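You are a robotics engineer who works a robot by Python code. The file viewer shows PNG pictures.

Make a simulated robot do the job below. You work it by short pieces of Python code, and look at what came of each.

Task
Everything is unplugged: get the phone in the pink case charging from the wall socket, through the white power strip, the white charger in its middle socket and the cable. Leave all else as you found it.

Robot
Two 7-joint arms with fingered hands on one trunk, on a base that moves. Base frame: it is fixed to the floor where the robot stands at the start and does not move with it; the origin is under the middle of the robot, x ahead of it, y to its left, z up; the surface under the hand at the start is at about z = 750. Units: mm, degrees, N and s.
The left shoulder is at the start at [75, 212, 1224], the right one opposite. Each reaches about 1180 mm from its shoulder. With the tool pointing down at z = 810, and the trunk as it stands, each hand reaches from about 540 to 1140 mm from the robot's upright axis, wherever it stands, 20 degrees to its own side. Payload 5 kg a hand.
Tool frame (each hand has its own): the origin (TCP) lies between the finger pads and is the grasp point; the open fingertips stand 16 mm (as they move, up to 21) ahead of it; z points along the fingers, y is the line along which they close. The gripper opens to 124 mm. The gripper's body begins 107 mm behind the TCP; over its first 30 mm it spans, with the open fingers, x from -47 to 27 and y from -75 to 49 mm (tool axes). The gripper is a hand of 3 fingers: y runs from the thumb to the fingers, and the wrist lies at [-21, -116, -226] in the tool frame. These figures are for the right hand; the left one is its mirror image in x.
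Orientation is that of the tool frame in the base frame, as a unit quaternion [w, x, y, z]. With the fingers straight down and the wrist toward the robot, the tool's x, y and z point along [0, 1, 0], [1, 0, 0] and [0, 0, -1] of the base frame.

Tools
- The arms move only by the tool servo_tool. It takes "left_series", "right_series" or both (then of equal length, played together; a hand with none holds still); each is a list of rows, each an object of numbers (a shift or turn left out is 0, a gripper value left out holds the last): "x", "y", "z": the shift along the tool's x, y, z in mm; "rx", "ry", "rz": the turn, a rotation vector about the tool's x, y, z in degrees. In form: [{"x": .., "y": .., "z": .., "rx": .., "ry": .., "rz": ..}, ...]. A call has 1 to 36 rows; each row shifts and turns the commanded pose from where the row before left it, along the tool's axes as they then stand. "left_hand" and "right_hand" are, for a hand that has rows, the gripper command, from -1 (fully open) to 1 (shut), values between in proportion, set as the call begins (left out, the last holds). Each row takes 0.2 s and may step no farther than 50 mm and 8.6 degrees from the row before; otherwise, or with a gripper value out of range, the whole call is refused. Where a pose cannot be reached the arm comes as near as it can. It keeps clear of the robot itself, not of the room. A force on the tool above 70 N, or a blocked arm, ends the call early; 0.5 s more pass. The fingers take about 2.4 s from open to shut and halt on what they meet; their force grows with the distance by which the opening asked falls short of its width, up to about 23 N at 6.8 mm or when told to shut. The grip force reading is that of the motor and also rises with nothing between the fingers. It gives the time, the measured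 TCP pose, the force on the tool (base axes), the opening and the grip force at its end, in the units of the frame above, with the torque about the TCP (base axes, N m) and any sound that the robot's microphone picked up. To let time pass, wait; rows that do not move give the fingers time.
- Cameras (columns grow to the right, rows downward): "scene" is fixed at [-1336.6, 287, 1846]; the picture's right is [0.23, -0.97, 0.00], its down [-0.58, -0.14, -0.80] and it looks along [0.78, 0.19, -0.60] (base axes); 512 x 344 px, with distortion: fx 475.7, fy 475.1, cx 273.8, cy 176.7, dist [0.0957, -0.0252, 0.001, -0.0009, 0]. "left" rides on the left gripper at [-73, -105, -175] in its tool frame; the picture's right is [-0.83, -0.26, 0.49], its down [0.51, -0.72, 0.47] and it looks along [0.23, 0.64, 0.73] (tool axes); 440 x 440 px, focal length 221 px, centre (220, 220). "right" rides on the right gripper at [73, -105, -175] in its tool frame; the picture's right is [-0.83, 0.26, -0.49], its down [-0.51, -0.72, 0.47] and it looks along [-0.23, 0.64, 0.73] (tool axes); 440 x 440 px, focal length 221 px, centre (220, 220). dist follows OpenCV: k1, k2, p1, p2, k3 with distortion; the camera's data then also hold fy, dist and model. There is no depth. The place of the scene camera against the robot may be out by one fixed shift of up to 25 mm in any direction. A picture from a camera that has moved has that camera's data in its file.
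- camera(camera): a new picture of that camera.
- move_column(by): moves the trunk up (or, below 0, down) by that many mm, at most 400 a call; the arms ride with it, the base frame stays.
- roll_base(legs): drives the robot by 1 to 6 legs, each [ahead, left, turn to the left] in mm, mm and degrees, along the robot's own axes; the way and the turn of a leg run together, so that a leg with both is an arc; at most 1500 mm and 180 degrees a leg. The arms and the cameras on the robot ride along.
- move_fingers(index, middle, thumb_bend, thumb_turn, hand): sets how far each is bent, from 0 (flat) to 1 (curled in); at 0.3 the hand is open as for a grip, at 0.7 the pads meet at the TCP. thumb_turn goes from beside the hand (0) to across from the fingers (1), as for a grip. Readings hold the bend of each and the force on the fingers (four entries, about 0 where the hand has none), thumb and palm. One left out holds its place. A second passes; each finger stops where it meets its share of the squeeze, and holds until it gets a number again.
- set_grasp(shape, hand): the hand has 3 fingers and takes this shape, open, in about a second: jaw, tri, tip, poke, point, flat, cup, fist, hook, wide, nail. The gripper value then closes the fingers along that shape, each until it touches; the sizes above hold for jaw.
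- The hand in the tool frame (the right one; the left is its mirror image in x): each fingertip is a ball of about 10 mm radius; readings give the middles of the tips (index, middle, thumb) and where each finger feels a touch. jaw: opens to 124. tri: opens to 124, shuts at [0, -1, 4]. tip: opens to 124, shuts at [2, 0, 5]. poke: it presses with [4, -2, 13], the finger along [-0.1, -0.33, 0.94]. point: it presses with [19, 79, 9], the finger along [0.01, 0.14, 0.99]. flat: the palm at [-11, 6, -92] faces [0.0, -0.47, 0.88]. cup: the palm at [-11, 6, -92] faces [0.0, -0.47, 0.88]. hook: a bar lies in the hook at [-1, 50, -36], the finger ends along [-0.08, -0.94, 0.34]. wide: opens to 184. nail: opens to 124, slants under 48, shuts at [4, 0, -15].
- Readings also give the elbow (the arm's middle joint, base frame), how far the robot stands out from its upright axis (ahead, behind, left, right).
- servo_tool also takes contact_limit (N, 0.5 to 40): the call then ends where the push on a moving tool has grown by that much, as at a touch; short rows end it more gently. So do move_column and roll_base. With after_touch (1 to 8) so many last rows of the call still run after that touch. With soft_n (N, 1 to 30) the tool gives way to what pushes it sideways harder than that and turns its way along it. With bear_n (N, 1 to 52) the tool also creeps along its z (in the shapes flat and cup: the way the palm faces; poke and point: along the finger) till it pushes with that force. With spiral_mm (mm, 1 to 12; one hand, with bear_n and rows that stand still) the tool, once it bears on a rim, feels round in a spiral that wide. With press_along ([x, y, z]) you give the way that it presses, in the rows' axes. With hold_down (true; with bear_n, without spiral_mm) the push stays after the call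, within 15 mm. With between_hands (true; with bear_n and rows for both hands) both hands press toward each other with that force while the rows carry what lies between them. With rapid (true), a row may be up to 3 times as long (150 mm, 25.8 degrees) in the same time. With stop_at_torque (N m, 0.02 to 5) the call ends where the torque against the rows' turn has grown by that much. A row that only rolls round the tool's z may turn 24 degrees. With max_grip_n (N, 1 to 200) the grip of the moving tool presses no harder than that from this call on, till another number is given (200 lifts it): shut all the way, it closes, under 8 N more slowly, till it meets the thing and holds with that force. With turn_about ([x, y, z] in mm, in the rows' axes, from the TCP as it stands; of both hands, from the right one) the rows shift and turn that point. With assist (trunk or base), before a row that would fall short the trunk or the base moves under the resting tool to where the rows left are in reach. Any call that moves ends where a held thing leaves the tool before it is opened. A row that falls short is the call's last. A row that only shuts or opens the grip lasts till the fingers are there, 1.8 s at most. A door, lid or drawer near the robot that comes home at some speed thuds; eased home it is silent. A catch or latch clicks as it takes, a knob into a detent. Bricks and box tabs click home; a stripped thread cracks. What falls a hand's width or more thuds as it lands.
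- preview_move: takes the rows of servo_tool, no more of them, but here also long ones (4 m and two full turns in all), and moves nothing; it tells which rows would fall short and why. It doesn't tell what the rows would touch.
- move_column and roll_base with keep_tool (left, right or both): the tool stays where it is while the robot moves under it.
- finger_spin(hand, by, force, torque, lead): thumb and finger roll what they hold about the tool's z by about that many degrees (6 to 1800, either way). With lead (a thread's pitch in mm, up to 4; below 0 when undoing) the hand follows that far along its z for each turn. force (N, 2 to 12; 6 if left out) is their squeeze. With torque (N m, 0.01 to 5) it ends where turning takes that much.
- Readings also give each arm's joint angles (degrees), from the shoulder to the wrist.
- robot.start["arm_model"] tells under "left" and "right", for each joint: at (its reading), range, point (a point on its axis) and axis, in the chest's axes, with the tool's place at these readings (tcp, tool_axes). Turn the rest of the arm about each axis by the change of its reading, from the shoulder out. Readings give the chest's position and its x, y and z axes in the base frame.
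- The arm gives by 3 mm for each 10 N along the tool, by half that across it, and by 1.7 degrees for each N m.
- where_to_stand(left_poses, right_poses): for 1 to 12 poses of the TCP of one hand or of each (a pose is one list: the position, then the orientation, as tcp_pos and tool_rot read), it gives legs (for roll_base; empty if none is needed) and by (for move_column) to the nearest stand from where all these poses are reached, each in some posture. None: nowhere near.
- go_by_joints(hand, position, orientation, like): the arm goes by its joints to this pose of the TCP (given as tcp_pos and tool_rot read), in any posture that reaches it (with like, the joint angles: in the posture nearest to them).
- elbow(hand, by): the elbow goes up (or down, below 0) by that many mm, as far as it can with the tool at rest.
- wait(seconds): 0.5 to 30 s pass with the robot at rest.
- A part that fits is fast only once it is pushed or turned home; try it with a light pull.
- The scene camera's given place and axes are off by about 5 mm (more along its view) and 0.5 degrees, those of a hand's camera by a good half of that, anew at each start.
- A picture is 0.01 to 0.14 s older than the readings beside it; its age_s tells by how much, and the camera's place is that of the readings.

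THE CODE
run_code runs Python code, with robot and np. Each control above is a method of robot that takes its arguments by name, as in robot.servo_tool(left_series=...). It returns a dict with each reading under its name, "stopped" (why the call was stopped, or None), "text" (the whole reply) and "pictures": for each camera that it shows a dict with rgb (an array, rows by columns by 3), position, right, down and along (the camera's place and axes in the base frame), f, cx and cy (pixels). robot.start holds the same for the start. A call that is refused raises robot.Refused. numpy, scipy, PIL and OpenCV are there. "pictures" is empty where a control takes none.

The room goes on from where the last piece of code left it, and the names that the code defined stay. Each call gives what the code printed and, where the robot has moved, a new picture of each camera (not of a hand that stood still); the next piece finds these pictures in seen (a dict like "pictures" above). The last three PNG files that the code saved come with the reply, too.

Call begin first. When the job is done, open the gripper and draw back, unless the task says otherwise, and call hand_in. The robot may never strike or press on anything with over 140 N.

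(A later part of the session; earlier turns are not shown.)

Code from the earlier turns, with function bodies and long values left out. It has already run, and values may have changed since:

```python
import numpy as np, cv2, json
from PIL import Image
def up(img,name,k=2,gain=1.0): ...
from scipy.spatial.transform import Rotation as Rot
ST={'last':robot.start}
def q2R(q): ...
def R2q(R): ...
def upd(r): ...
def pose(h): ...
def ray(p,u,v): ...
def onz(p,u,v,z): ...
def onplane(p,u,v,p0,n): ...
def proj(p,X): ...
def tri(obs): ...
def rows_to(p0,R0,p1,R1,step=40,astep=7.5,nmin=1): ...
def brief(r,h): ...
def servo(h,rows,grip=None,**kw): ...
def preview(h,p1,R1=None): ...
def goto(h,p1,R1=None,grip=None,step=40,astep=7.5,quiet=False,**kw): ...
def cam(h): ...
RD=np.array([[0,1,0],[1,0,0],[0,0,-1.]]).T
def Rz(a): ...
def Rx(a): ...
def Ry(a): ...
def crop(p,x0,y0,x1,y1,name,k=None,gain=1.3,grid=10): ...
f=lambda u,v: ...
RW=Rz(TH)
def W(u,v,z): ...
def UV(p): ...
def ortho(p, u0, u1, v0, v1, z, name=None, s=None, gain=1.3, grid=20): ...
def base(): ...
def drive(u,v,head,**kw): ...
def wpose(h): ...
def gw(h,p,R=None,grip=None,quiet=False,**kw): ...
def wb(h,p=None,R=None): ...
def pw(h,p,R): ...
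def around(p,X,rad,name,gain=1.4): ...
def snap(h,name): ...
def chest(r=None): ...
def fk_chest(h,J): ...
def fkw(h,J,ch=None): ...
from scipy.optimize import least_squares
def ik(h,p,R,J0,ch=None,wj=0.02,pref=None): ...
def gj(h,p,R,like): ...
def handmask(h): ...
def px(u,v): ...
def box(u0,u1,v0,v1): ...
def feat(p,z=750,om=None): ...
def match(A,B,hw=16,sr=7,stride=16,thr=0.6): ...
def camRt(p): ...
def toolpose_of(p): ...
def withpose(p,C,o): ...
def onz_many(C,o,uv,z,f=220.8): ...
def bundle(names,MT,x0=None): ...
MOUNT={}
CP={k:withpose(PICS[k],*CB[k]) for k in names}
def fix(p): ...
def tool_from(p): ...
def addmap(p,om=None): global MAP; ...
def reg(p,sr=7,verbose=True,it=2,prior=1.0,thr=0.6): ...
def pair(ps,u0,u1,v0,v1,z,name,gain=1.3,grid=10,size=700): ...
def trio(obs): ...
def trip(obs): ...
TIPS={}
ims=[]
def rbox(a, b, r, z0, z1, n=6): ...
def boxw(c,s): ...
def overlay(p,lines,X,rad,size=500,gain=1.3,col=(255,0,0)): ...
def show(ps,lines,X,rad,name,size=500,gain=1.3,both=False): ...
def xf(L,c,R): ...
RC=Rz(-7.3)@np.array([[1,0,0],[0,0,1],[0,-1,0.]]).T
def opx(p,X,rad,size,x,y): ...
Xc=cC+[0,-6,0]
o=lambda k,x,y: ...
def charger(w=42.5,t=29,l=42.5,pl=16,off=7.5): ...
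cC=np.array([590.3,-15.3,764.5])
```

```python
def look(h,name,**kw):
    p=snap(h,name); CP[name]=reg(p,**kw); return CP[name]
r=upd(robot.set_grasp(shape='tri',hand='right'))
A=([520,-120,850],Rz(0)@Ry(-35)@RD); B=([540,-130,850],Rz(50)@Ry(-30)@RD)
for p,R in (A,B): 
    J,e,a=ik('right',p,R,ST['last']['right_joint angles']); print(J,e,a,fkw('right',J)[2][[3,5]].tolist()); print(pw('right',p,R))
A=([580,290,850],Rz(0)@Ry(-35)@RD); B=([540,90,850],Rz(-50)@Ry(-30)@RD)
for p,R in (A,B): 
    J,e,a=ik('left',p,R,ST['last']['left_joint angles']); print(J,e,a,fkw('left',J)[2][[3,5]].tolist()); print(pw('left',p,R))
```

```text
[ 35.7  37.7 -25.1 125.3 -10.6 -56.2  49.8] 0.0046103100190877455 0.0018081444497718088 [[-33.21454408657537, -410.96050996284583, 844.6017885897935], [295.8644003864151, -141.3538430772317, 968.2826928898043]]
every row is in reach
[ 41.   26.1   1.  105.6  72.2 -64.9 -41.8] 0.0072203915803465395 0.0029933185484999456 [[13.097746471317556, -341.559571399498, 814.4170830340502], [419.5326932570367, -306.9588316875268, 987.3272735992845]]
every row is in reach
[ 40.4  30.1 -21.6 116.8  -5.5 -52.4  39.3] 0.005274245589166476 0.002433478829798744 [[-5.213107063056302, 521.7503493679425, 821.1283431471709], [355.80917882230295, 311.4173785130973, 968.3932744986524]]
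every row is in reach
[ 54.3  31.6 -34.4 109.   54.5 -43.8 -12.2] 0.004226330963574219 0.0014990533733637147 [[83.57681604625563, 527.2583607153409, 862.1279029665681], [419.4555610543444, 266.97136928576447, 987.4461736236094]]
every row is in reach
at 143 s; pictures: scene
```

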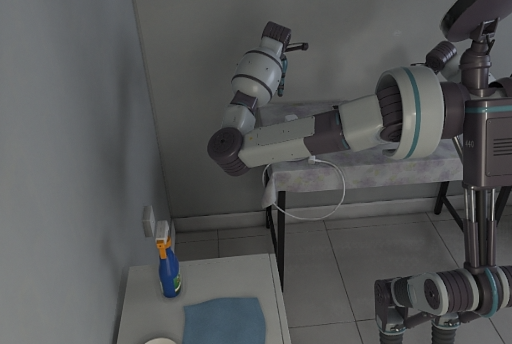

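```python
r=gw('right',[540,-110,835],Rz(0)@Ry(-35)@RD); look('right','h1')
r=gw('right',[560,-120,835],Rz(55)@Ry(-30)@RD); look('right','h2')
r=gw('right',[520,-300,900],RD)
r=gw('left',[580,280,900],Rz(0)@Ry(-35)@RD)
r=gw('left',[600,260,825],Rz(0)@Ry(-35)@RD); look('left','h3')
r=gw('left',[570,60,835],Rz(-40)@Ry(-30)@RD); look('left','h4')
show([CP[k] for k in ('h1','h2','h3','h4')],xf(charger(),cC,RC),Xc,42,'a.png',450,both=True)
show([CP['h3']],[],[635,175,755],45,'b.png',1000,gain=1.5)
```

```text
right uvz [ 539.3 -110.4  834.7] F [-0.4  0.  -0.2] M [0.03, -0.0, 0.02] w 122.1 g 0.0 stop: None
    err [-0.7 -0.4 -0.3] [-0.  -0.  -0.1] J [39.3, 38.0, -29.4, 121.5, -12.4, -55.5, 53.2] elbow [ -14.  -411.3  847.7]
reg n 147 med 0.11 d [0.32, 0.09, 0.39, -0.02, -0.01, 0.08]
right uvz [ 561.1 -119.3  835.2] F [0.3 1.2 0.4] M [0.04, 0.01, -0.03] w 122.1 g 0.2 stop: None
    err [1.1 0.7 0.2] [-0.2  0.1  0.1] J [68.9, 59.1, -55.3, 99.1, 112.3, -26.4, -52.1] elbow [  75.5 -525.8 1033.7]
reg n 182 med 0.11 d [0.02, -0.99, 0.06, -0.02, -0.13, 0.06]
right uvz [ 519.1 -301.   899.1] F [0.3 0.2 0.1] M [-0.01, 0.01, 0.02] w 122.1 g 0.1 stop: None
    err [-0.9 -1.  -0.9] [ 0.3  0.  -0.3] J [82.7, 71.9, -60.8, 113.4, 52.8, -61.8, 46.2] elbow [  42.1 -574.4 1137.2]
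left uvz [576.8 281.4 900.9] F [ 0.4  0.3 -0.1] M [0.02, 0.02, -0.03] w 124.1 g 0.1 stop: None
    err [-3.2  1.4  0.9] [ 0.1  0.  -0.1] J [46.3, 35.0, -26.2, 120.4, -3.1, -58.8, 43.9] elbow [ 26.9 553.9 852.7]
left uvz [601.1 260.2 823.3] F [-0.6 -0.2  0. ] M [0.01, -0.04, 0.0] w 124.1 g 0.1 stop: None
    err [ 1.1  0.2 -1.7] [ 0.  -0.3 -0.1] J [44.1, 30.0, -28.2, 111.9, -10.6, -50.9, 45.9] elbow [ 17.7 516.5 825.4]
reg n 122 med 0.11 d [0.27, -0.35, 0.56, -0.07, 0.25, -0.04]
left uvz [570.4  60.7 835.9] F [-0.3  0.3 -0.1] M [-0.05, 0.03, -0.04] w 124.1 g 0.1 stop: None
    err [0.4 0.7 0.9] [-0.2  0.1  0.1] J [65.5, 35.2, -53.0, 106.9, 29.9, -36.0, 22.4] elbow [137.1 546.  914.9]
reg n 196 med 0.09 d [0.16, -0.72, -0.02, -0.02, 0.12, -0.07]
at 155 s; pictures: scene, right, left, a.png, b.png
```

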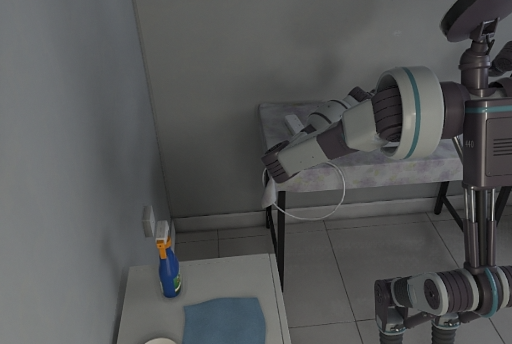

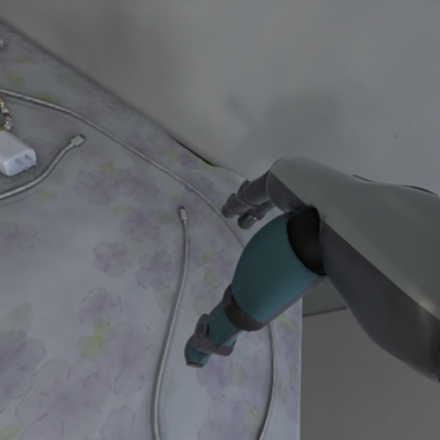

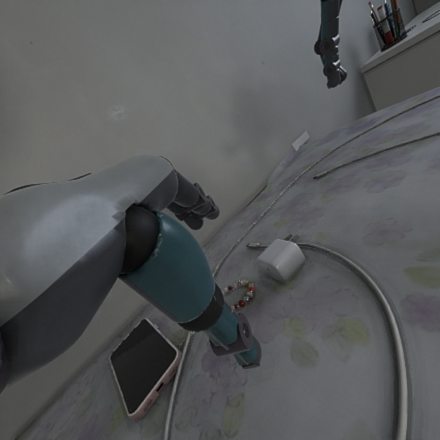

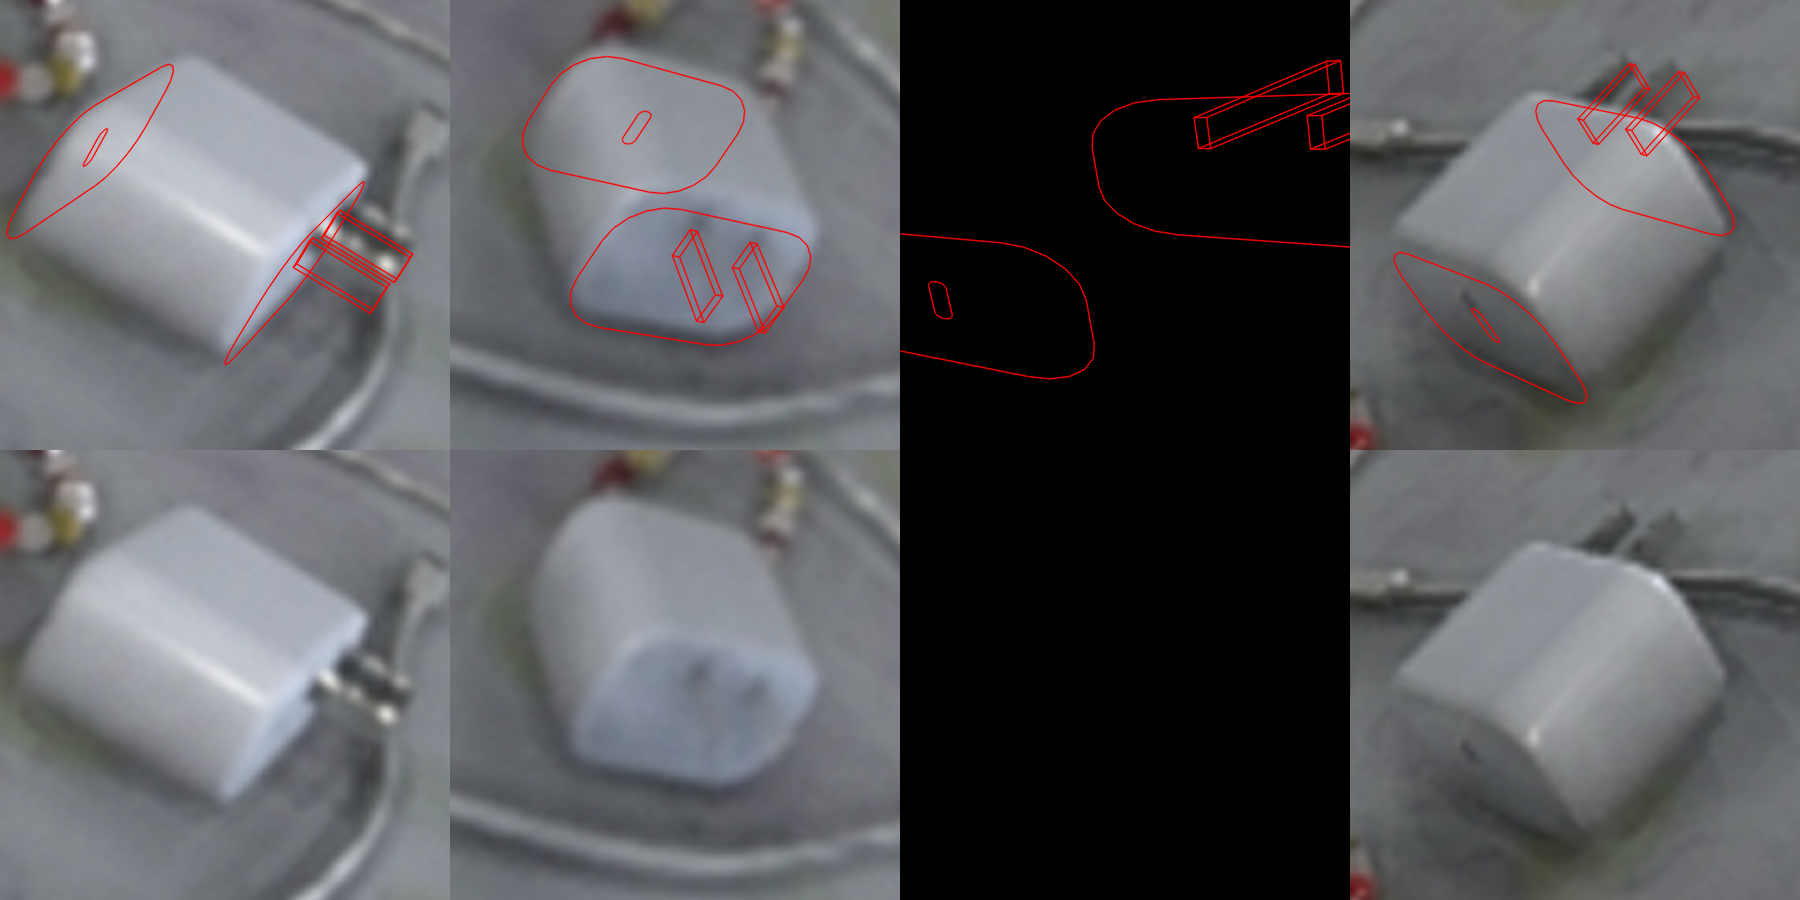

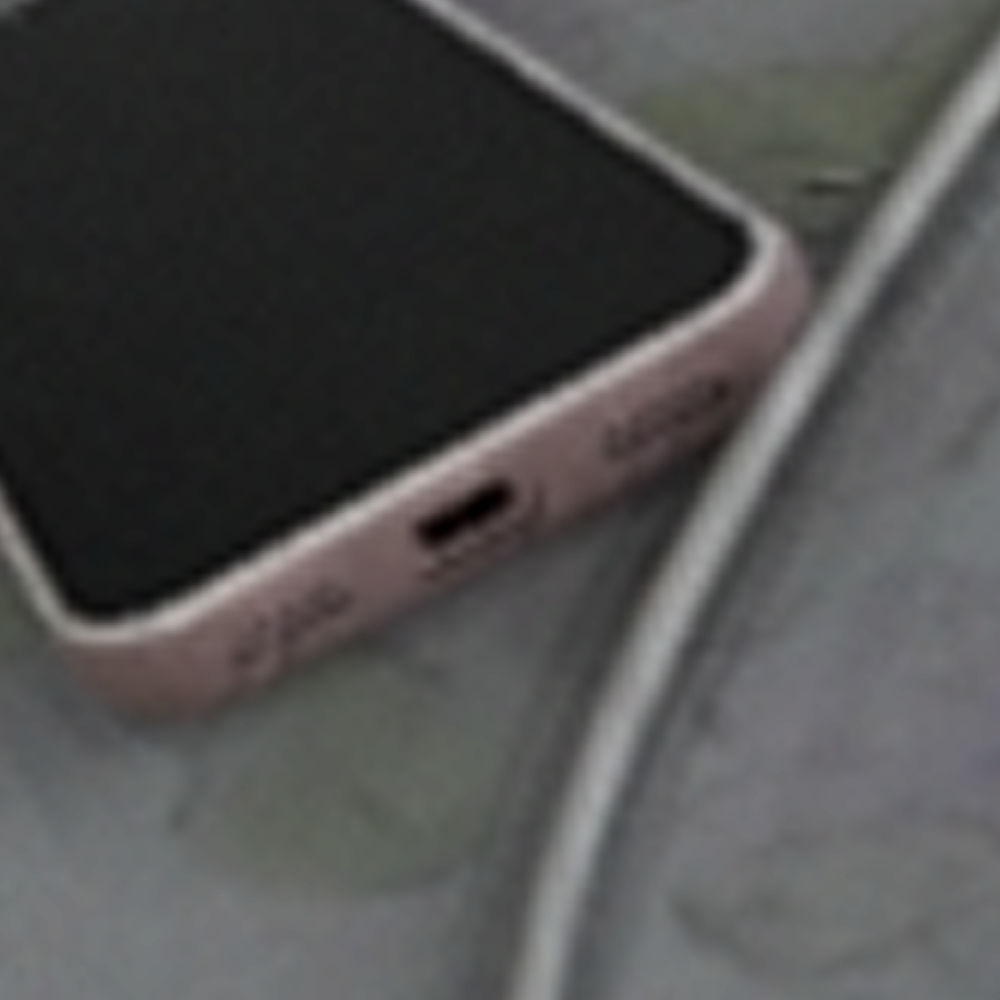

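```python
from scipy.spatial import ConvexHull
from scipy.ndimage import map_coordinates, gaussian_filter
def rbox3(a,b,l,r,e=1.5,n=7):
    P=[]
    for t in np.radians([0,30,60,90]):
        d=e*(1-np.cos(t)); z=l/2-e+e*np.sin(t)
        P+=rbox(a-2*d,b-2*d,max(r-d,0.05),-z,z,n)
    return np.vstack([q[:-1] for q in P])
def gray(p): return gaussian_filter(p['rgb'].astype(float).mean(-1),0.5)
def sil_samples(p,P,step=1.5):
    q=proj(p,P@RW.T); H=ConvexHull(q).vertices; out=[]; acc_=0
    for i,j in zip(H,np.roll(H,-1)):
        d=q[j]-q[i]; Ln=np.linalg.norm(d)
        if Ln<1e-6: continue
        n=np.array([d[1],-d[0]])/Ln
        while acc_<Ln:
            t=acc_/Ln; out.append((i,j,t,n,q[i]+t*d)); acc_+=step
        acc_-=Ln
    return out
def fit_sil(ps,model,x0,sig,sr=(3,2,1.5,1.5),sign=1,ming=4,skip=None,verbose=True):
    x=np.array(x0,float); G=[gray(p) for p in ps]; sig=np.array(sig,float)
    for s_ in sr:
        P=model(x); D=[]
        for k,(p,g) in enumerate(zip(ps,G)):
            I=[];Jx=[];T=[];N=[];Q=[];Wt=[]
            for i,j,t,n,q in sil_samples(p,P):
                if skip is not None and skip(k,p,P[i]*(1-t)+P[j]*t,q,n): continue
                if not(3<q[0]<436 and 3<q[1]<436): continue
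                ss=np.arange(-s_,s_+.01,.1); f=lambda o:map_coordinates(g,[q[1]+(ss+o)*n[1],q[0]+(ss+o)*n[0]],order=1)
                gr=gaussian_filter((f(-.6)-f(.6))*sign if sign else np.abs(f(-.6)-f(.6)),2); m=gr.argmax()
                if m in(0,len(ss)-1) or gr[m]<ming: continue
                I.append(i);Jx.append(j);T.append(t);N.append(n);Q.append(q+ss[m]*n);Wt.append(min(gr[m]/15,1))
            if I: D.append((p,)+tuple(np.array(a) for a in (I,Jx,T,N,Q,Wt)))
        def res(y):
            P=model(y)@RW.T; rr=[]
            for p,I,Jx,T,N,Q,Wt in D:
                q=proj(p,P); e=((q[I]*(1-T[:,None])+q[Jx]*T[:,None]-Q)*N).sum(1); rr.append(e*Wt/0.3)
            return np.concatenate(rr+[(y-np.array(x0))/sig])
        s=least_squares(res,x,loss='cauchy'); x=s.x
    if verbose: print('n',[len(d[1]) for d in D],'med px',np.round(np.median(np.abs(s.fun))*.3,2),np.round(x,2).tolist())
    return x
def rv(v): return Rot.from_rotvec(np.radians(v)).as_matrix()
mod=lambda x: rbox3(x[6],x[7],x[8],x[9])@(rv(x[3:6])@RC).T+x[:3]
ks=('c1','c2','g3','g4','h1','h2','h4')
xc=fit_sil([CP[k] for k in ks],mod,[590.3,-15.3,766,0,0,0,42,29,42,10],[5,5,5,5,5,5,3,3,3,3])
show([CP[k] for k in ('c1','h1','h2','h4')],xf(charger(*xc[6:9]),xc[:3],rv(xc[3:6])@RC),Xc,42,'a.png',450)
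```

```text
n [96, 108, 109, 109, 85, 76, 73] med px 0.2 [590.36, -15.33, 766.96, -0.35, 0.63, -0.56, 42.94, 31.03, 40.71, 8.59]
at 155 s; pictures: a.png
```

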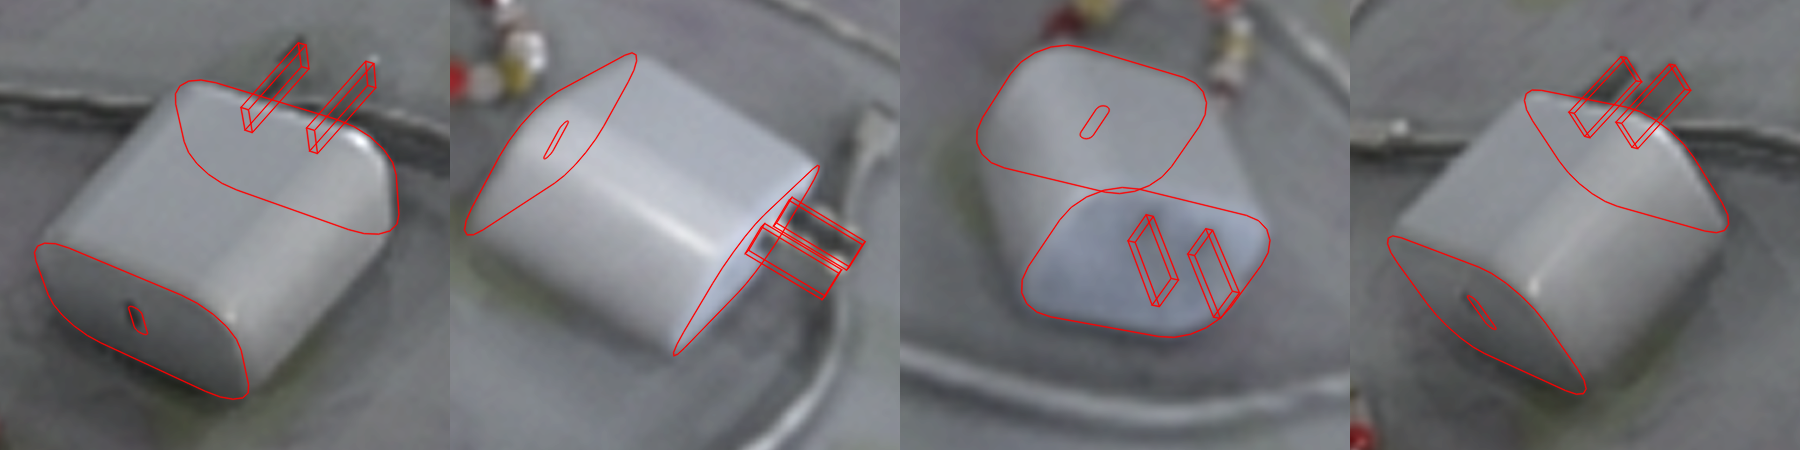

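```python
r=gw('left',[560,200,930],Rz(0)@Ry(-20)@RD)
r=gw('left',[500,560,950],RD)
r=upd(robot.elbow(hand='right',by=-200)); wb('right')
RG=Rz(-7.6)@Rx(-28)@RD
pG=np.array([590.4,-15.3,768])-RG@np.array([0,-0.5,4.3])
RI=Rz(10)@Rx(62)@RD
J=ST['last']['right_joint angles']
for p,R in ((pG+[0,0,60],RG),(pG,RG),([585,200,900],Rz(0)@Rx(20)@RD),([585,410,830],RI),([585,410,800],RI)):
    J,e,a=ik('right',p,R,J); print(np.array(p),J,round(e,1),round(a,1),fkw('right',J)[2][[3,5]].round().tolist())
print(pw('right',pG,RG))
```

```text
left uvz [562.4 197.4 930.4] F [0.4 1.  0.6] M [-0.03, 0.0, 0.01] w 124.1 g 0.0 stop: None
    err [ 2.4 -2.6  0.4] [-0.1 -0.3 -0.3] J [63.8, 32.8, -39.2, 120.5, 9.5, -82.1, 47.2] elbow [135.2 534.6 903.1]
left uvz [499.  558.9 951.9] F [ 0.2 -0.1 -0.7] M [0.01, 0.02, 0.0] w 124.1 g 0.0 stop: None
    err [-1.  -1.1  1.9] [ 0.3 -0.1  0.1] J [52.8, 67.1, -15.7, 110.3, 57.6, -73.0, 25.3] elbow [ -20.3  730.  1062.7]
right uvz [ 520.9 -300.5  899.3] F [0.  0.  0.2] M [0.04, 0.04, 0.04] w 122.1 g 0.1 stop: None J [50.2, 49.8, -11.8, 113.3, 42.3, -82.8, 26.0] elbow [  32.1 -490.7  948.3]
[591.2 -13.4 831.8] [  72.5   16.8  -49.8   95.7   -2.3 -107.6   36.2] 0.0 0.0 [[224.0, -241.0, 906.0], [488.0, 88.0, 1041.0]]
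[591.2 -13.4 771.8] [  69.5   16.8  -51.4   92.2   -4.  -102.4   38.9] 0.0 0.0 [[206.0, -241.0, 888.0], [488.0, 88.0, 981.0]]
[585 200 900] [ 65.8   4.6 -33.8 100.4  15.8 -87.8  47.7] 0.0 0.0 [[196.0, -149.0, 863.0], [469.0, 103.0, 1105.0]]
[585 410 830] [ 56.5 -10.4 -26.3  76.7  42.2 -48.2  32.4] 0.0 0.0 [[129.0, -28.0, 827.0], [507.0, 184.0, 917.0]]
[585 410 800] [ 55.8 -10.2 -26.5  73.9  44.3 -45.6  29.2] 0.0 0.0 [[125.0, -30.0, 824.0], [507.0, 184.0, 887.0]]
every row is in reach
at 161 s; pictures: scene, left
```

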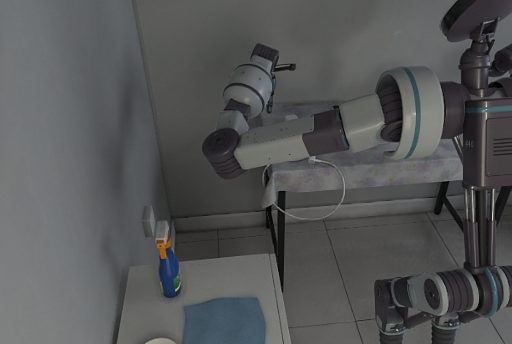

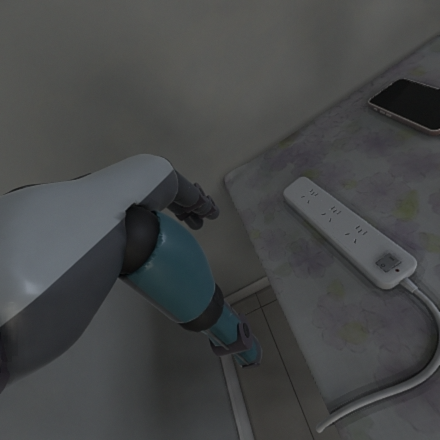

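```python
def rel(h,d=(0,0,0),rot=(0,0,0),n=None,step=40,astep=7.5,grip=None,extra=0,**kw):
    p,R=wpose(h); rows=rows_to(p,R,p+np.array(d,float),rv(rot)@R,step,astep,n or 1)+[{}]*extra
    return servo(h,rows,grip,**kw)
NP=[0]
def true_pose(h,**kw):
    NP[0]+=1; q=look(h,'t%d'%NP[0],verbose=False,**kw); ST['pic'+h]=q; return tool_from(q)
def gfine(h,p,R,it=2,tol=0.5,**kw):
    for i in range(it+1):
        t,Q=true_pose(h); e=np.array(p)-t; a=np.degrees(Rot.from_matrix(R@Q.T).as_rotvec())
        if i==it or (np.abs(e).max()<tol and np.abs(a).max()<0.4): break
        r=rel(h,e,a,step=10,extra=2,**kw)
    print('fine: left over',np.round(e,2).tolist(),np.round(a,2).tolist())
r=gw('right',pG+[0,0,90],RG,grip=0.0,max_grip_n=200)
r=gw('right',pG+[0,0,35],RG,step=20)
gfine('right',pG+[0,0,35],RG); wb('right')
```

```text
right uvz [590.9 -10.6 859.6] F [ 0.6 -0.7 -0.6] M [-0.01, -0.02, 0.0] w 61.6 g 0.0 stop: None
    err [-0.3  2.7 -2.2] [-0.2 -0.3 -0.1] J [75.7, 17.7, -51.5, 96.9, 0.3, -110.0, 37.0] elbow [ 240.6 -245.2  927.7]
right uvz [590.7 -16.8 808.9] F [ 0.3  0.2 -0.7] M [0.04, 0.0, 0.0] w 61.6 g 0.1 stop: None
    err [-0.5 -3.5  2.1] [-0.2  0.1 -0. ] J [72.6, 17.9, -52.1, 94.5, -1.2, -105.7, 38.4] elbow [ 220.4 -247.4  907. ]
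fine: left over [0.07, 0.31, 0.05] [-0.27, -0.17, -0.05]
right uvz [591.3 -12.7 806.3] F [-0.7  0.1  0.9] M [0.01, -0.01, -0.01] w 61.6 g 0.1 stop: None J [72.4, 17.7, -51.9, 94.3, -1.2, -105.4, 38.6] elbow [ 221.1 -248.   903.5]
at 167 s; pictures: scene, right
```

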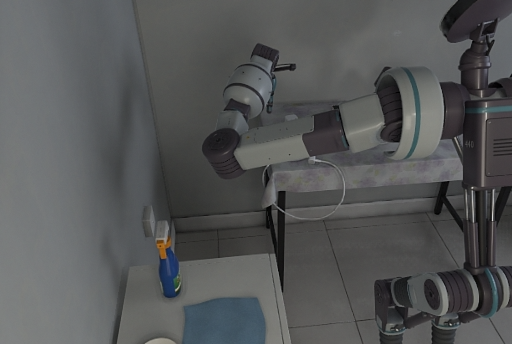

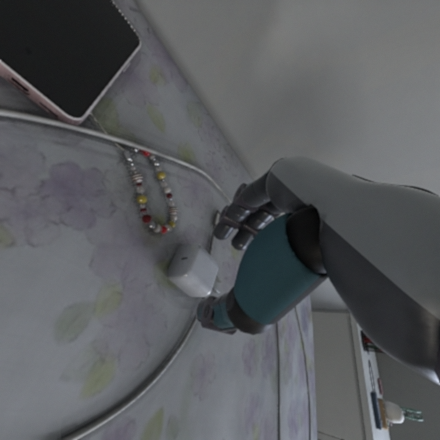

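```python
r=rel('right',[0,0,-35],step=7,contact_limit=5); wb('right')
if not r['stopped']:
    gfine('right',pG,RG,it=1)
    r=servo('right',[{}]*8,grip=1); wb('right'); print(r['right_fingertips'],r['right_finger forces'],r['text'][-600:])
    print(true_pose('right')[0]); show([ST['picright']],xf(charger(*xc[6:9],off=8),xc[:3],rv(xc[3:6])@RC),Xc,50,'a.png',700,both=False)
```

```text
right uvz [590.7 -12.5 771.7] F [0.7 0.6 1.7] M [-0.01, -0.1, 0.02] w 61.6 g 0.0 stop: None J [70.8, 17.9, -53.3, 92.3, -2.0, -102.4, 40.6] elbow [ 209.3 -246.4  895.5]
fine: left over [1.31, -0.17, -0.19] [0.26, 0.3, 0.1]
right uvz [591.8 -12.5 771.7] F [ 1.7 -0.2  5. ] M [0.02, -0.25, -0.02] w 36.8 g 22.9 stop: None J [70.8, 17.7, -53.6, 92.2, -2.6, -102.4, 40.8] elbow [ 209.2 -248.5  894.2]
[[11.8, 28.0, 4.8], [-11.7, 27.8, 4.0], [-0.5, -30.2, 2.7]] [16.8, 10.3, 0.1, 0.0, 21.4, 0.1] 10.3, 0.1, 0.0, 21.4, 0.1]
right_fingertips: [[11.8, 28.0, 4.8], [-11.7, 27.8, 4.0], [-0.5, -30.2, 2.7]]
right_touch: [[13.6, 22.4, 9.1], [-12.0, 21.0, 4.9], [-0.1, -22.0, 2.7]]
right_joint angles: [70.8, 17.7, -53.6, 92.2, -2.6, -102.4, 40.8]
right_elbow: [282.7, -160.0, 894.2]
right joints allow a turn about the tool's z of: [90.0, -210.0]
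trunk travel left (down, up): [-419.0, 144.0]
robot x, y, heading: [-214.5, 2.0, 21.0]
stands out: [863.0, 264.0, 741.0, 421.0]
chest position: [-159.6, 25.8, 1234.5]
chest axes: [[0.8215, 0.3161, -0.4745], [-0.3591, 0.9333, 0.0], [0.4429, 0.1704, 0.8802]]
[590.8 -12.7 772.4]
at 172 s; pictures: scene, right, a.png
```

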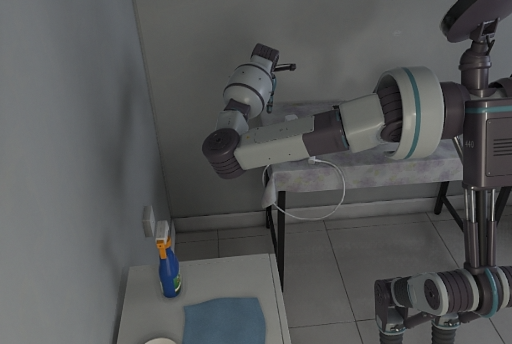

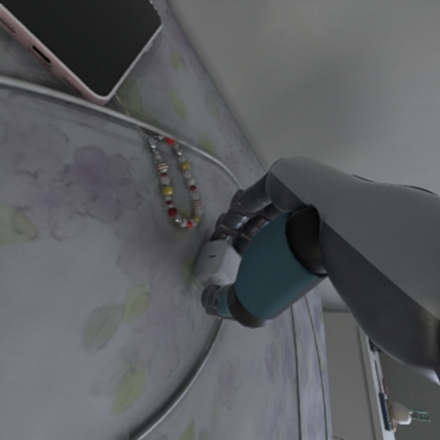

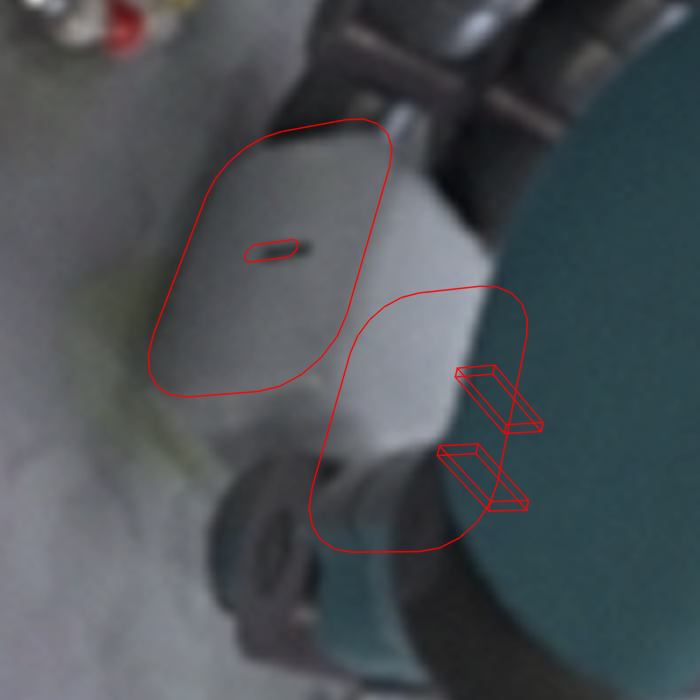

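```python
tg,Rg=tool_from(ST['picright'])
CH_t=Rg.T@(xc[:3]-tg); CH_R=Rg.T@rv(xc[3:6])@RC; print(CH_t)
r=rel('right',[0,0,30],step=8); wb('right')
r=rel('right',[0,0,80],step=25)
r=gw('right',[585,200,900],Rz(0)@Rx(20)@RD)
r=gw('right',[585,300,880],RI)
print(r['right_fingertips'],r['right_finger forces'],r['right_touch'])
```

```text
[ 0.2 -0.1  6.1]
right uvz [591.  -13.  799.9] F [-1.   0.4 -0.5] M [0.01, -0.01, -0.01] w 36.3 g 16.2 stop: None J [72.1, 17.6, -52.5, 93.8, -1.7, -105.0, 39.0] elbow [ 216.4 -249.3  901.5]
right uvz [586.1 199.2 900.6] F [ 0.5 -1.2 -0.7] M [-0.01, 0.0, 0.03] w 35.7 g 15.7 stop: None
    err [ 1.1 -0.8  0.6] [ 0.  -0.   0.3] J [71.2, 11.6, -42.5, 100.2, 22.6, -84.4, 56.3] elbow [ 223.9 -199.1  896.5]
right uvz [586.6 298.8 880.5] F [ 0.6 -0.1 -0.2] M [-0.01, -0.05, 0.05] w 35.0 g 23.2 stop: None
    err [ 1.6 -1.2  0.5] [ 0.2 -0.1  0. ] J [64.5, 12.1, -41.5, 88.6, 55.4, -43.1, 49.2] elbow [ 179.3 -206.8  861.8]
[[12.9, 26.8, 5.7], [-11.9, 26.5, 4.6], [-0.6, -30.3, 4.3]] [12.0, 9.7, 0.0, 0.1, 21.9, 0.0] [[13.2, 20.6, 4.9], [-11.8, 20.3, 4.4], [0.0, -23.0, 4.8]]
at 178 s; pictures: scene, right
```

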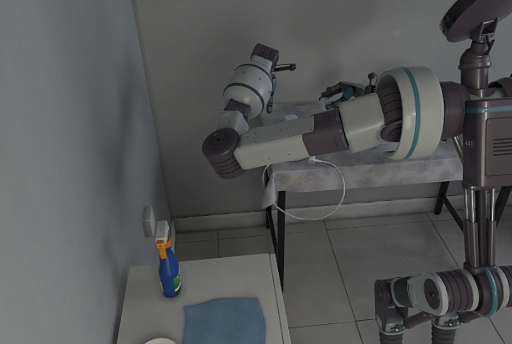

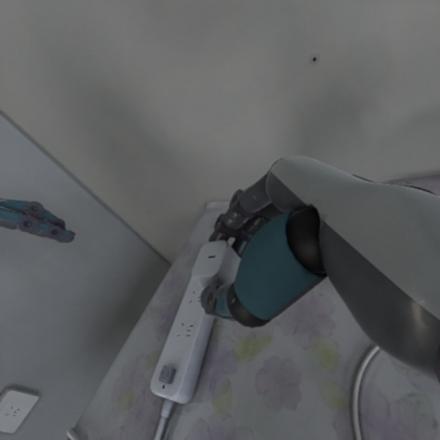

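```python
r=upd(robot.elbow(hand='right',by=60)); wb('right')
r=gw('right',[585,400,865],RI)
r=upd(robot.set_grasp(shape='fist',hand='left'))
def pixof(h,p,R,X):
    m=MOUNT[h]; c=m[1].T@(R.T@(np.array(X,float)-np.array(p,float))-m[0]); return np.round([220+220.8*c[0]/c[2],220+220.8*c[1]/c[2],np.linalg.norm(c)]), np.array(p)+R@m[0]
def chk(h,p,R,X=None,J=None):
    J,e,a=ik(h,p,R,ST['last'][h+'_joint angles'] if J is None else J); pts=fkw(h,J)[2]
    print(np.array(p),J,round(e,1),round(a,1),'elbow',pts[3].round(),'wrist',pts[5].round(),'' if X is None else pixof(h,p,R,X)); return J
for p,R in (([600,520,850],Rz(-15)@Ry(-35)@RD),([590,520,840],Rz(-60)@Ry(-30)@RD),([600,520,840],Rz(-90)@Ry(-30)@RD)): chk('left',p,R,[585,400,845])
```

```text
right uvz [586.6 298.7 880.6] F [ 0.8  0.7 -0.9] M [-0.0, -0.01, 0.0] w 35.0 g 23.0 stop: None J [73.9, 19.9, -57.4, 88.7, 58.3, -32.1, 61.0] elbow [ 225.4 -262.8  915.2]
right uvz [584.3 400.6 864. ] F [ 0.5 -0.1 -0.9] M [0.04, -0.0, -0.02] w 35.0 g 16.1 stop: None
    err [-0.7  0.6 -1. ] [-0.4  0.3 -0.1] J [73.8, 8.9, -58.1, 80.7, 49.3, -32.5, 64.8] elbow [ 233.1 -175.7  903. ]
[600 520 850] [ 40.4  59.5 -19.1  99.1  54.2 -18.2   5.9] 0.0 0.0 elbow [-43. 697. 986.] wrist [389. 599. 968.] (array([333., 199., 225.]), array([402.6, 498.6, 933.4]))
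[590 520 840] [ 56.7  37.4   2.3  69.5  95.8 -81.6 -72.2] 0.0 0.0 elbow [ 84. 584. 909.] wrist [502. 715. 977.] (array([259., 195., 294.]), array([439.3, 637.5, 939.2]))
[600 520 840] [  81.9   31.9   -6.8   33.1   89.  -111.4  -99.9] 0.0 0.0 elbow [ 222.  543. 1013.] wrist [621. 733. 977.] (array([228., 209., 317.]), array([528.2, 697.1, 939.2]))
at 182 s; pictures: scene, right, left
```

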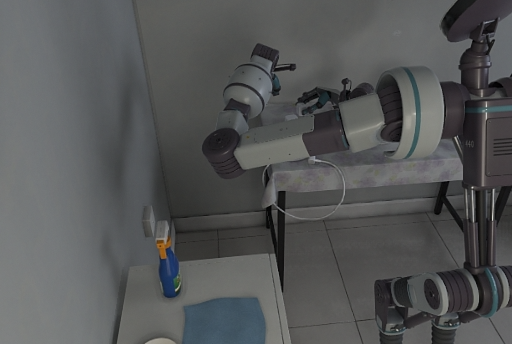

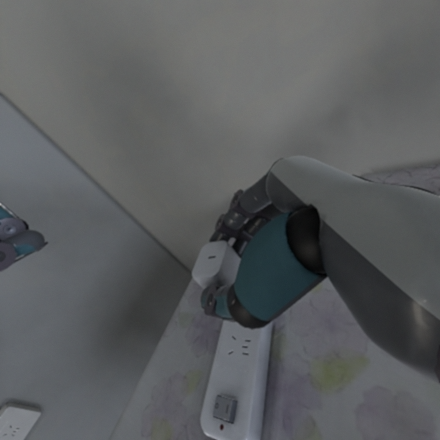

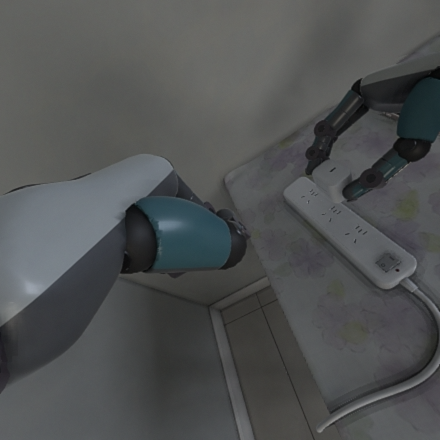

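```python
def inhand(h,t_,R_,tp=None):
    t,R=tp or wpose(h); return t+R@t_, R@R_
look('left','k0'); look('right','kr')
r=gw('left',[600,530,900],Rz(-15)@Ry(-35)@RD)
r=gw('left',[620,515,825],Rz(-15)@Ry(-35)@RD); look('left','k1')
r=gw('left',[600,500,830],Rz(-55)@Ry(-35)@RD); look('left','k2')
TP=tool_from(CP['kr']); c,R=inhand('right',CH_t,CH_R,TP); print(TP[0],c)
show([CP[k] for k in ('kr','k0','k1','k2')],xf(charger(*xc[6:9],off=8),c,R),c+[0,0,-6],42,'a.png',450,both=True)
```

```text
reg n 89 med 0.1 d [-0.02, 0.29, -0.75, -0.0, 0.02, 0.0]
reg n 34 med 0.07 d [0.22, -0.07, -0.91, -0.02, -0.02, 0.07]
left uvz [599.6 532.1 899.8] F [ 0.4 -0.  -0.1] M [0.01, -0.01, 0.0] w 0.0 g 0.1 stop: None
    err [-0.4  2.1 -0.2] [0.1 0.3 0.1] J [40.5, 60.3, -14.0, 101.4, 58.5, -23.8, 3.1] elbow [-44.8 704.  993.7]
left uvz [616.1 514.2 824.7] F [-0.4 -0.1  0.2] M [-0.02, 0.01, 0.03] w 0.0 g 0.0 stop: None
    err [-3.9 -0.8 -0.3] [-0.3 -0.2  0.1] J [41.5, 54.8, -18.9, 95.5, 57.2, -18.4, -1.1] elbow [-31.6 675.4 956.5]
reg n 135 med 0.12 d [0.54, -0.39, -1.8, -0.1, 0.15, -0.02]
left uvz [601.6 499.6 831.1] F [-0.2  1.  -0.2] M [0.03, -0.0, -0.02] w 0.0 g 0.0 stop: None
    err [ 1.6 -0.4  1.1] [-0.1  0.1 -0.1] J [56.7, 50.7, -21.4, 72.1, 122.4, -58.8, -77.8] elbow [ 49.8 657.3 963.6]
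reg n 120 med 0.15 d [0.59, -0.25, -0.73, -0.02, 0.01, -0.04]
[584.2 401.2 863. ] [583.2 406.6 860.3]
at 186 s; pictures: scene, left, a.png
```

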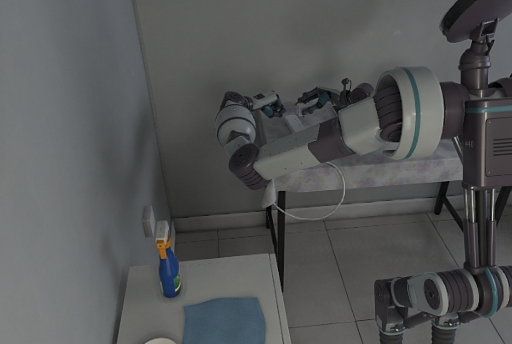

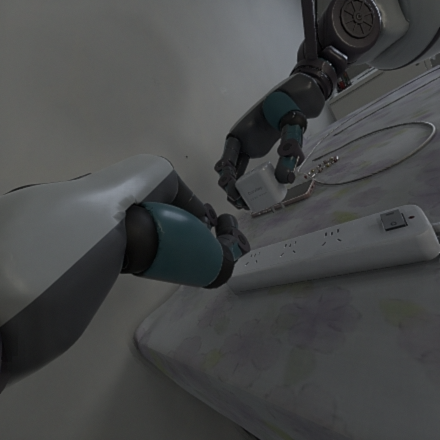

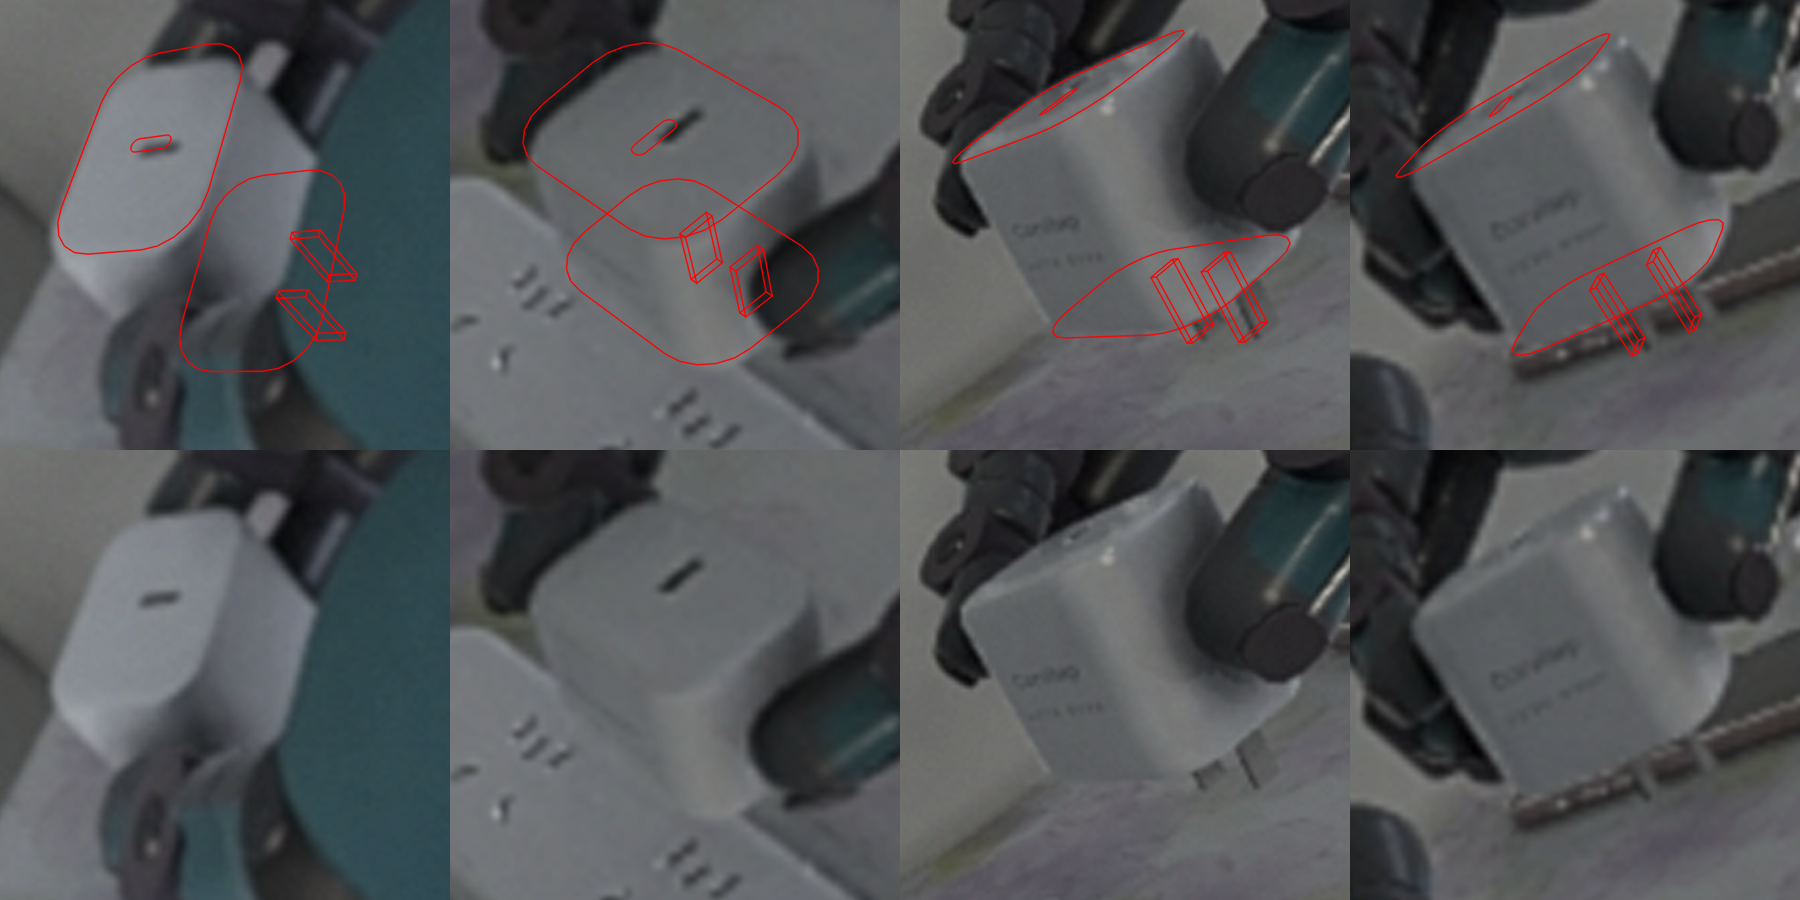

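```python
R0c=R.copy()
BODY=rbox3(42.9,31.5,40.7,8.6)
mod=lambda x: BODY@(rv(x[3:6])@R0c).T+x[:3]
ks=('kr','k0','k1','k2')
def skip_dark(k,p,X,q,n):
    g=p['rgb'][int(round(q[1]-2.5*n[1])),int(round(q[0]-2.5*n[0]))].astype(float)
    return g.mean()<60 or g[2]-g[0]>18
x=fit_sil([CP[k] for k in ks],mod,np.r_[c+[-2.5,0,0],0,0,0],[3,3,3,4,4,4],sr=(2,1.5,1.2,1.2),skip=skip_dark)
def charger(w=42.9,t=31.5,l=40.7,pl=16,off=8,po=1.5):
    return rbox(w,t,8.6,-l/2,l/2)+boxw([6.35,off,l/2+pl/2],[1.5,6.3,pl])+boxw([-6.35,off,l/2+pl/2],[1.5,6.3,pl])+[rbox(2.8,8.5,1.3,-l/2,-l/2)[0]+[0,po,0]]
c2_,R2_=x[:3],rv(x[3:6])@R0c
show([CP[k] for k in ks],xf(charger(),c2_,R2_),c+[0,0,-6],42,'a.png',450)
show([CP[k] for k in ('k1','k2')],xf(charger(),c2_,R2_),c2_+R2_@[0,8,30],16,'b.png',500,both=True,gain=1.8)
print(R2_.round(3).tolist())
```

```text
n [63, 31, 74, 59] med px 0.21 [580.92, 406.36, 860.7, -0.83, -0.25, -1.07]
[[0.986, 0.168, -0.002], [0.168, -0.985, -0.027], [-0.007, 0.026, -1.0]]
at 186 s; pictures: a.png, b.png
```

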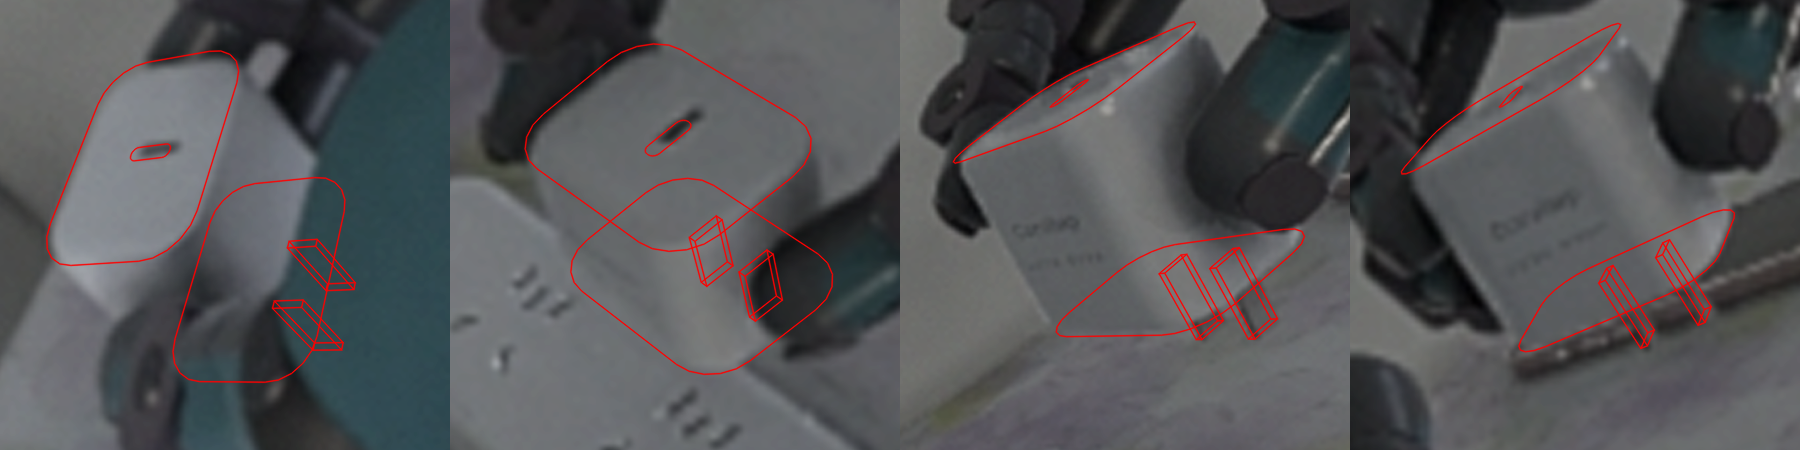

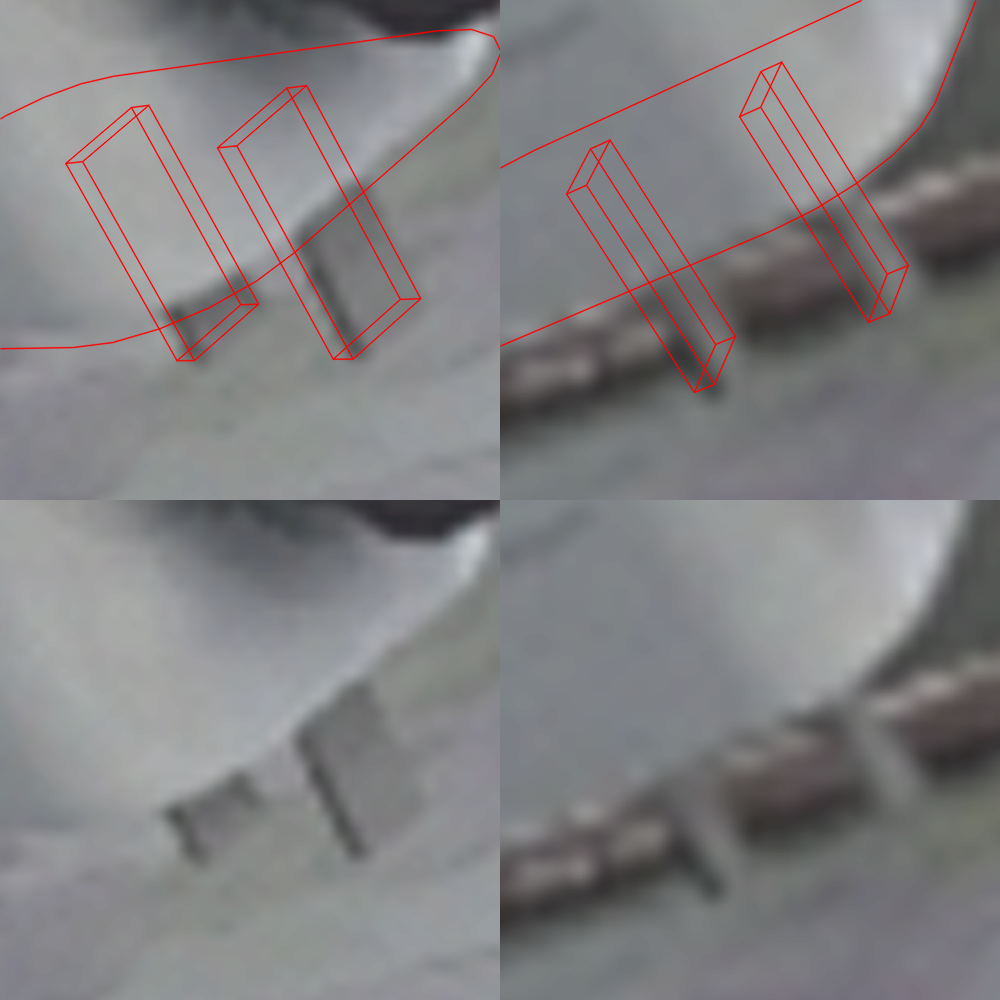

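```python
tg,Rg=TP
CH_t=Rg.T@(c2_+[-0.4,0,0]-tg); CH_R=Rg.T@R2_
TIPC=np.array([0,8,36.35])
SOCK=np.array([585.7,408.55,780]); RCt=Rz(10.1)@np.diag([1,-1,-1.])
def tool_for(ptip,Robj,t_,R_,tip):
    R=Robj@R_.T; return np.array(ptip)-R@(t_+R_@tip),R
p,R=tool_for(SOCK+[0,0,5],RCt,CH_t,CH_R,TIPC); print(p)
r=gw('right',p+[0,0,12],R,step=15)
gfine('right',p+[0,0,12],R,it=1)
r=rel('right',[0,0,-12],step=4,contact_limit=3,extra=2); wb('right')
look('right','kr2'); look('left','k3')
r=gw('left',[620,515,825],Rz(-15)@Ry(-35)@RD); look('left','k4')
c,Rc=inhand('right',CH_t,CH_R,tool_from(CP['kr2'])); print(c+Rc@TIPC-SOCK)
slots=xf(boxw([6.35,0,0],[1.8,7.2,0])[:1]+boxw([-6.35,0,0],[1.8,7.2,0])[:1],SOCK,RCt)
show([CP[k] for k in ('k3','k4')],xf(charger(),c,Rc)+slots,SOCK+[0,0,8],22,'b.png',600,both=True,gain=1.8)
```

```text
[588.  411.3 823.5]
right uvz [588.1 412.1 833.7] F [ 0.2  0.3 -1.1] M [0.01, 0.01, 0.02] w 36.0 g 16.3 stop: None
    err [ 0.1  0.9 -1.8] [ 0.1 -0.2 -0.1] J [73.8, 7.9, -60.5, 76.3, 53.1, -26.8, 61.1] elbow [ 234.  -163.3  900.4]
fine: left over [0.25, 0.2, 0.42] [-0.22, -0.31, 0.04]
right uvz [587.7 409.7 825.8] F [ 0.6  0.2 -0.1] M [-0.0, 0.02, -0.01] w 36.0 g 16.1 stop: None J [73.6, 7.7, -60.8, 75.3, 54.2, -26.1, 60.1] elbow [ 232.5 -162.   898.2]
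reg n 36 med 0.09 d [0.36, 0.58, -1.41, -0.05, -0.04, 0.05]
reg n 101 med 0.14 d [0.64, 0.23, -0.62, 0.04, 0.05, 0.06]
left uvz [621.  514.5 824.3] F [ 0.2  0.6 -0.2] M [-0.0, 0.02, 0.03] w 0.0 g 0.0 stop: None
    err [ 1.  -0.5 -0.7] [ 0.1 -0.5 -0.2] J [45.6, 58.7, -26.4, 94.9, 52.2, -14.7, 7.6] elbow [-20.5 695.8 981.7]
reg n 37 med 0.14 d [0.03, -0.26, -0.29, -0.03, 0.25, 0.06]
[-0.1 -0.   5. ]
at 191 s; pictures: scene, right, left, b.png
```

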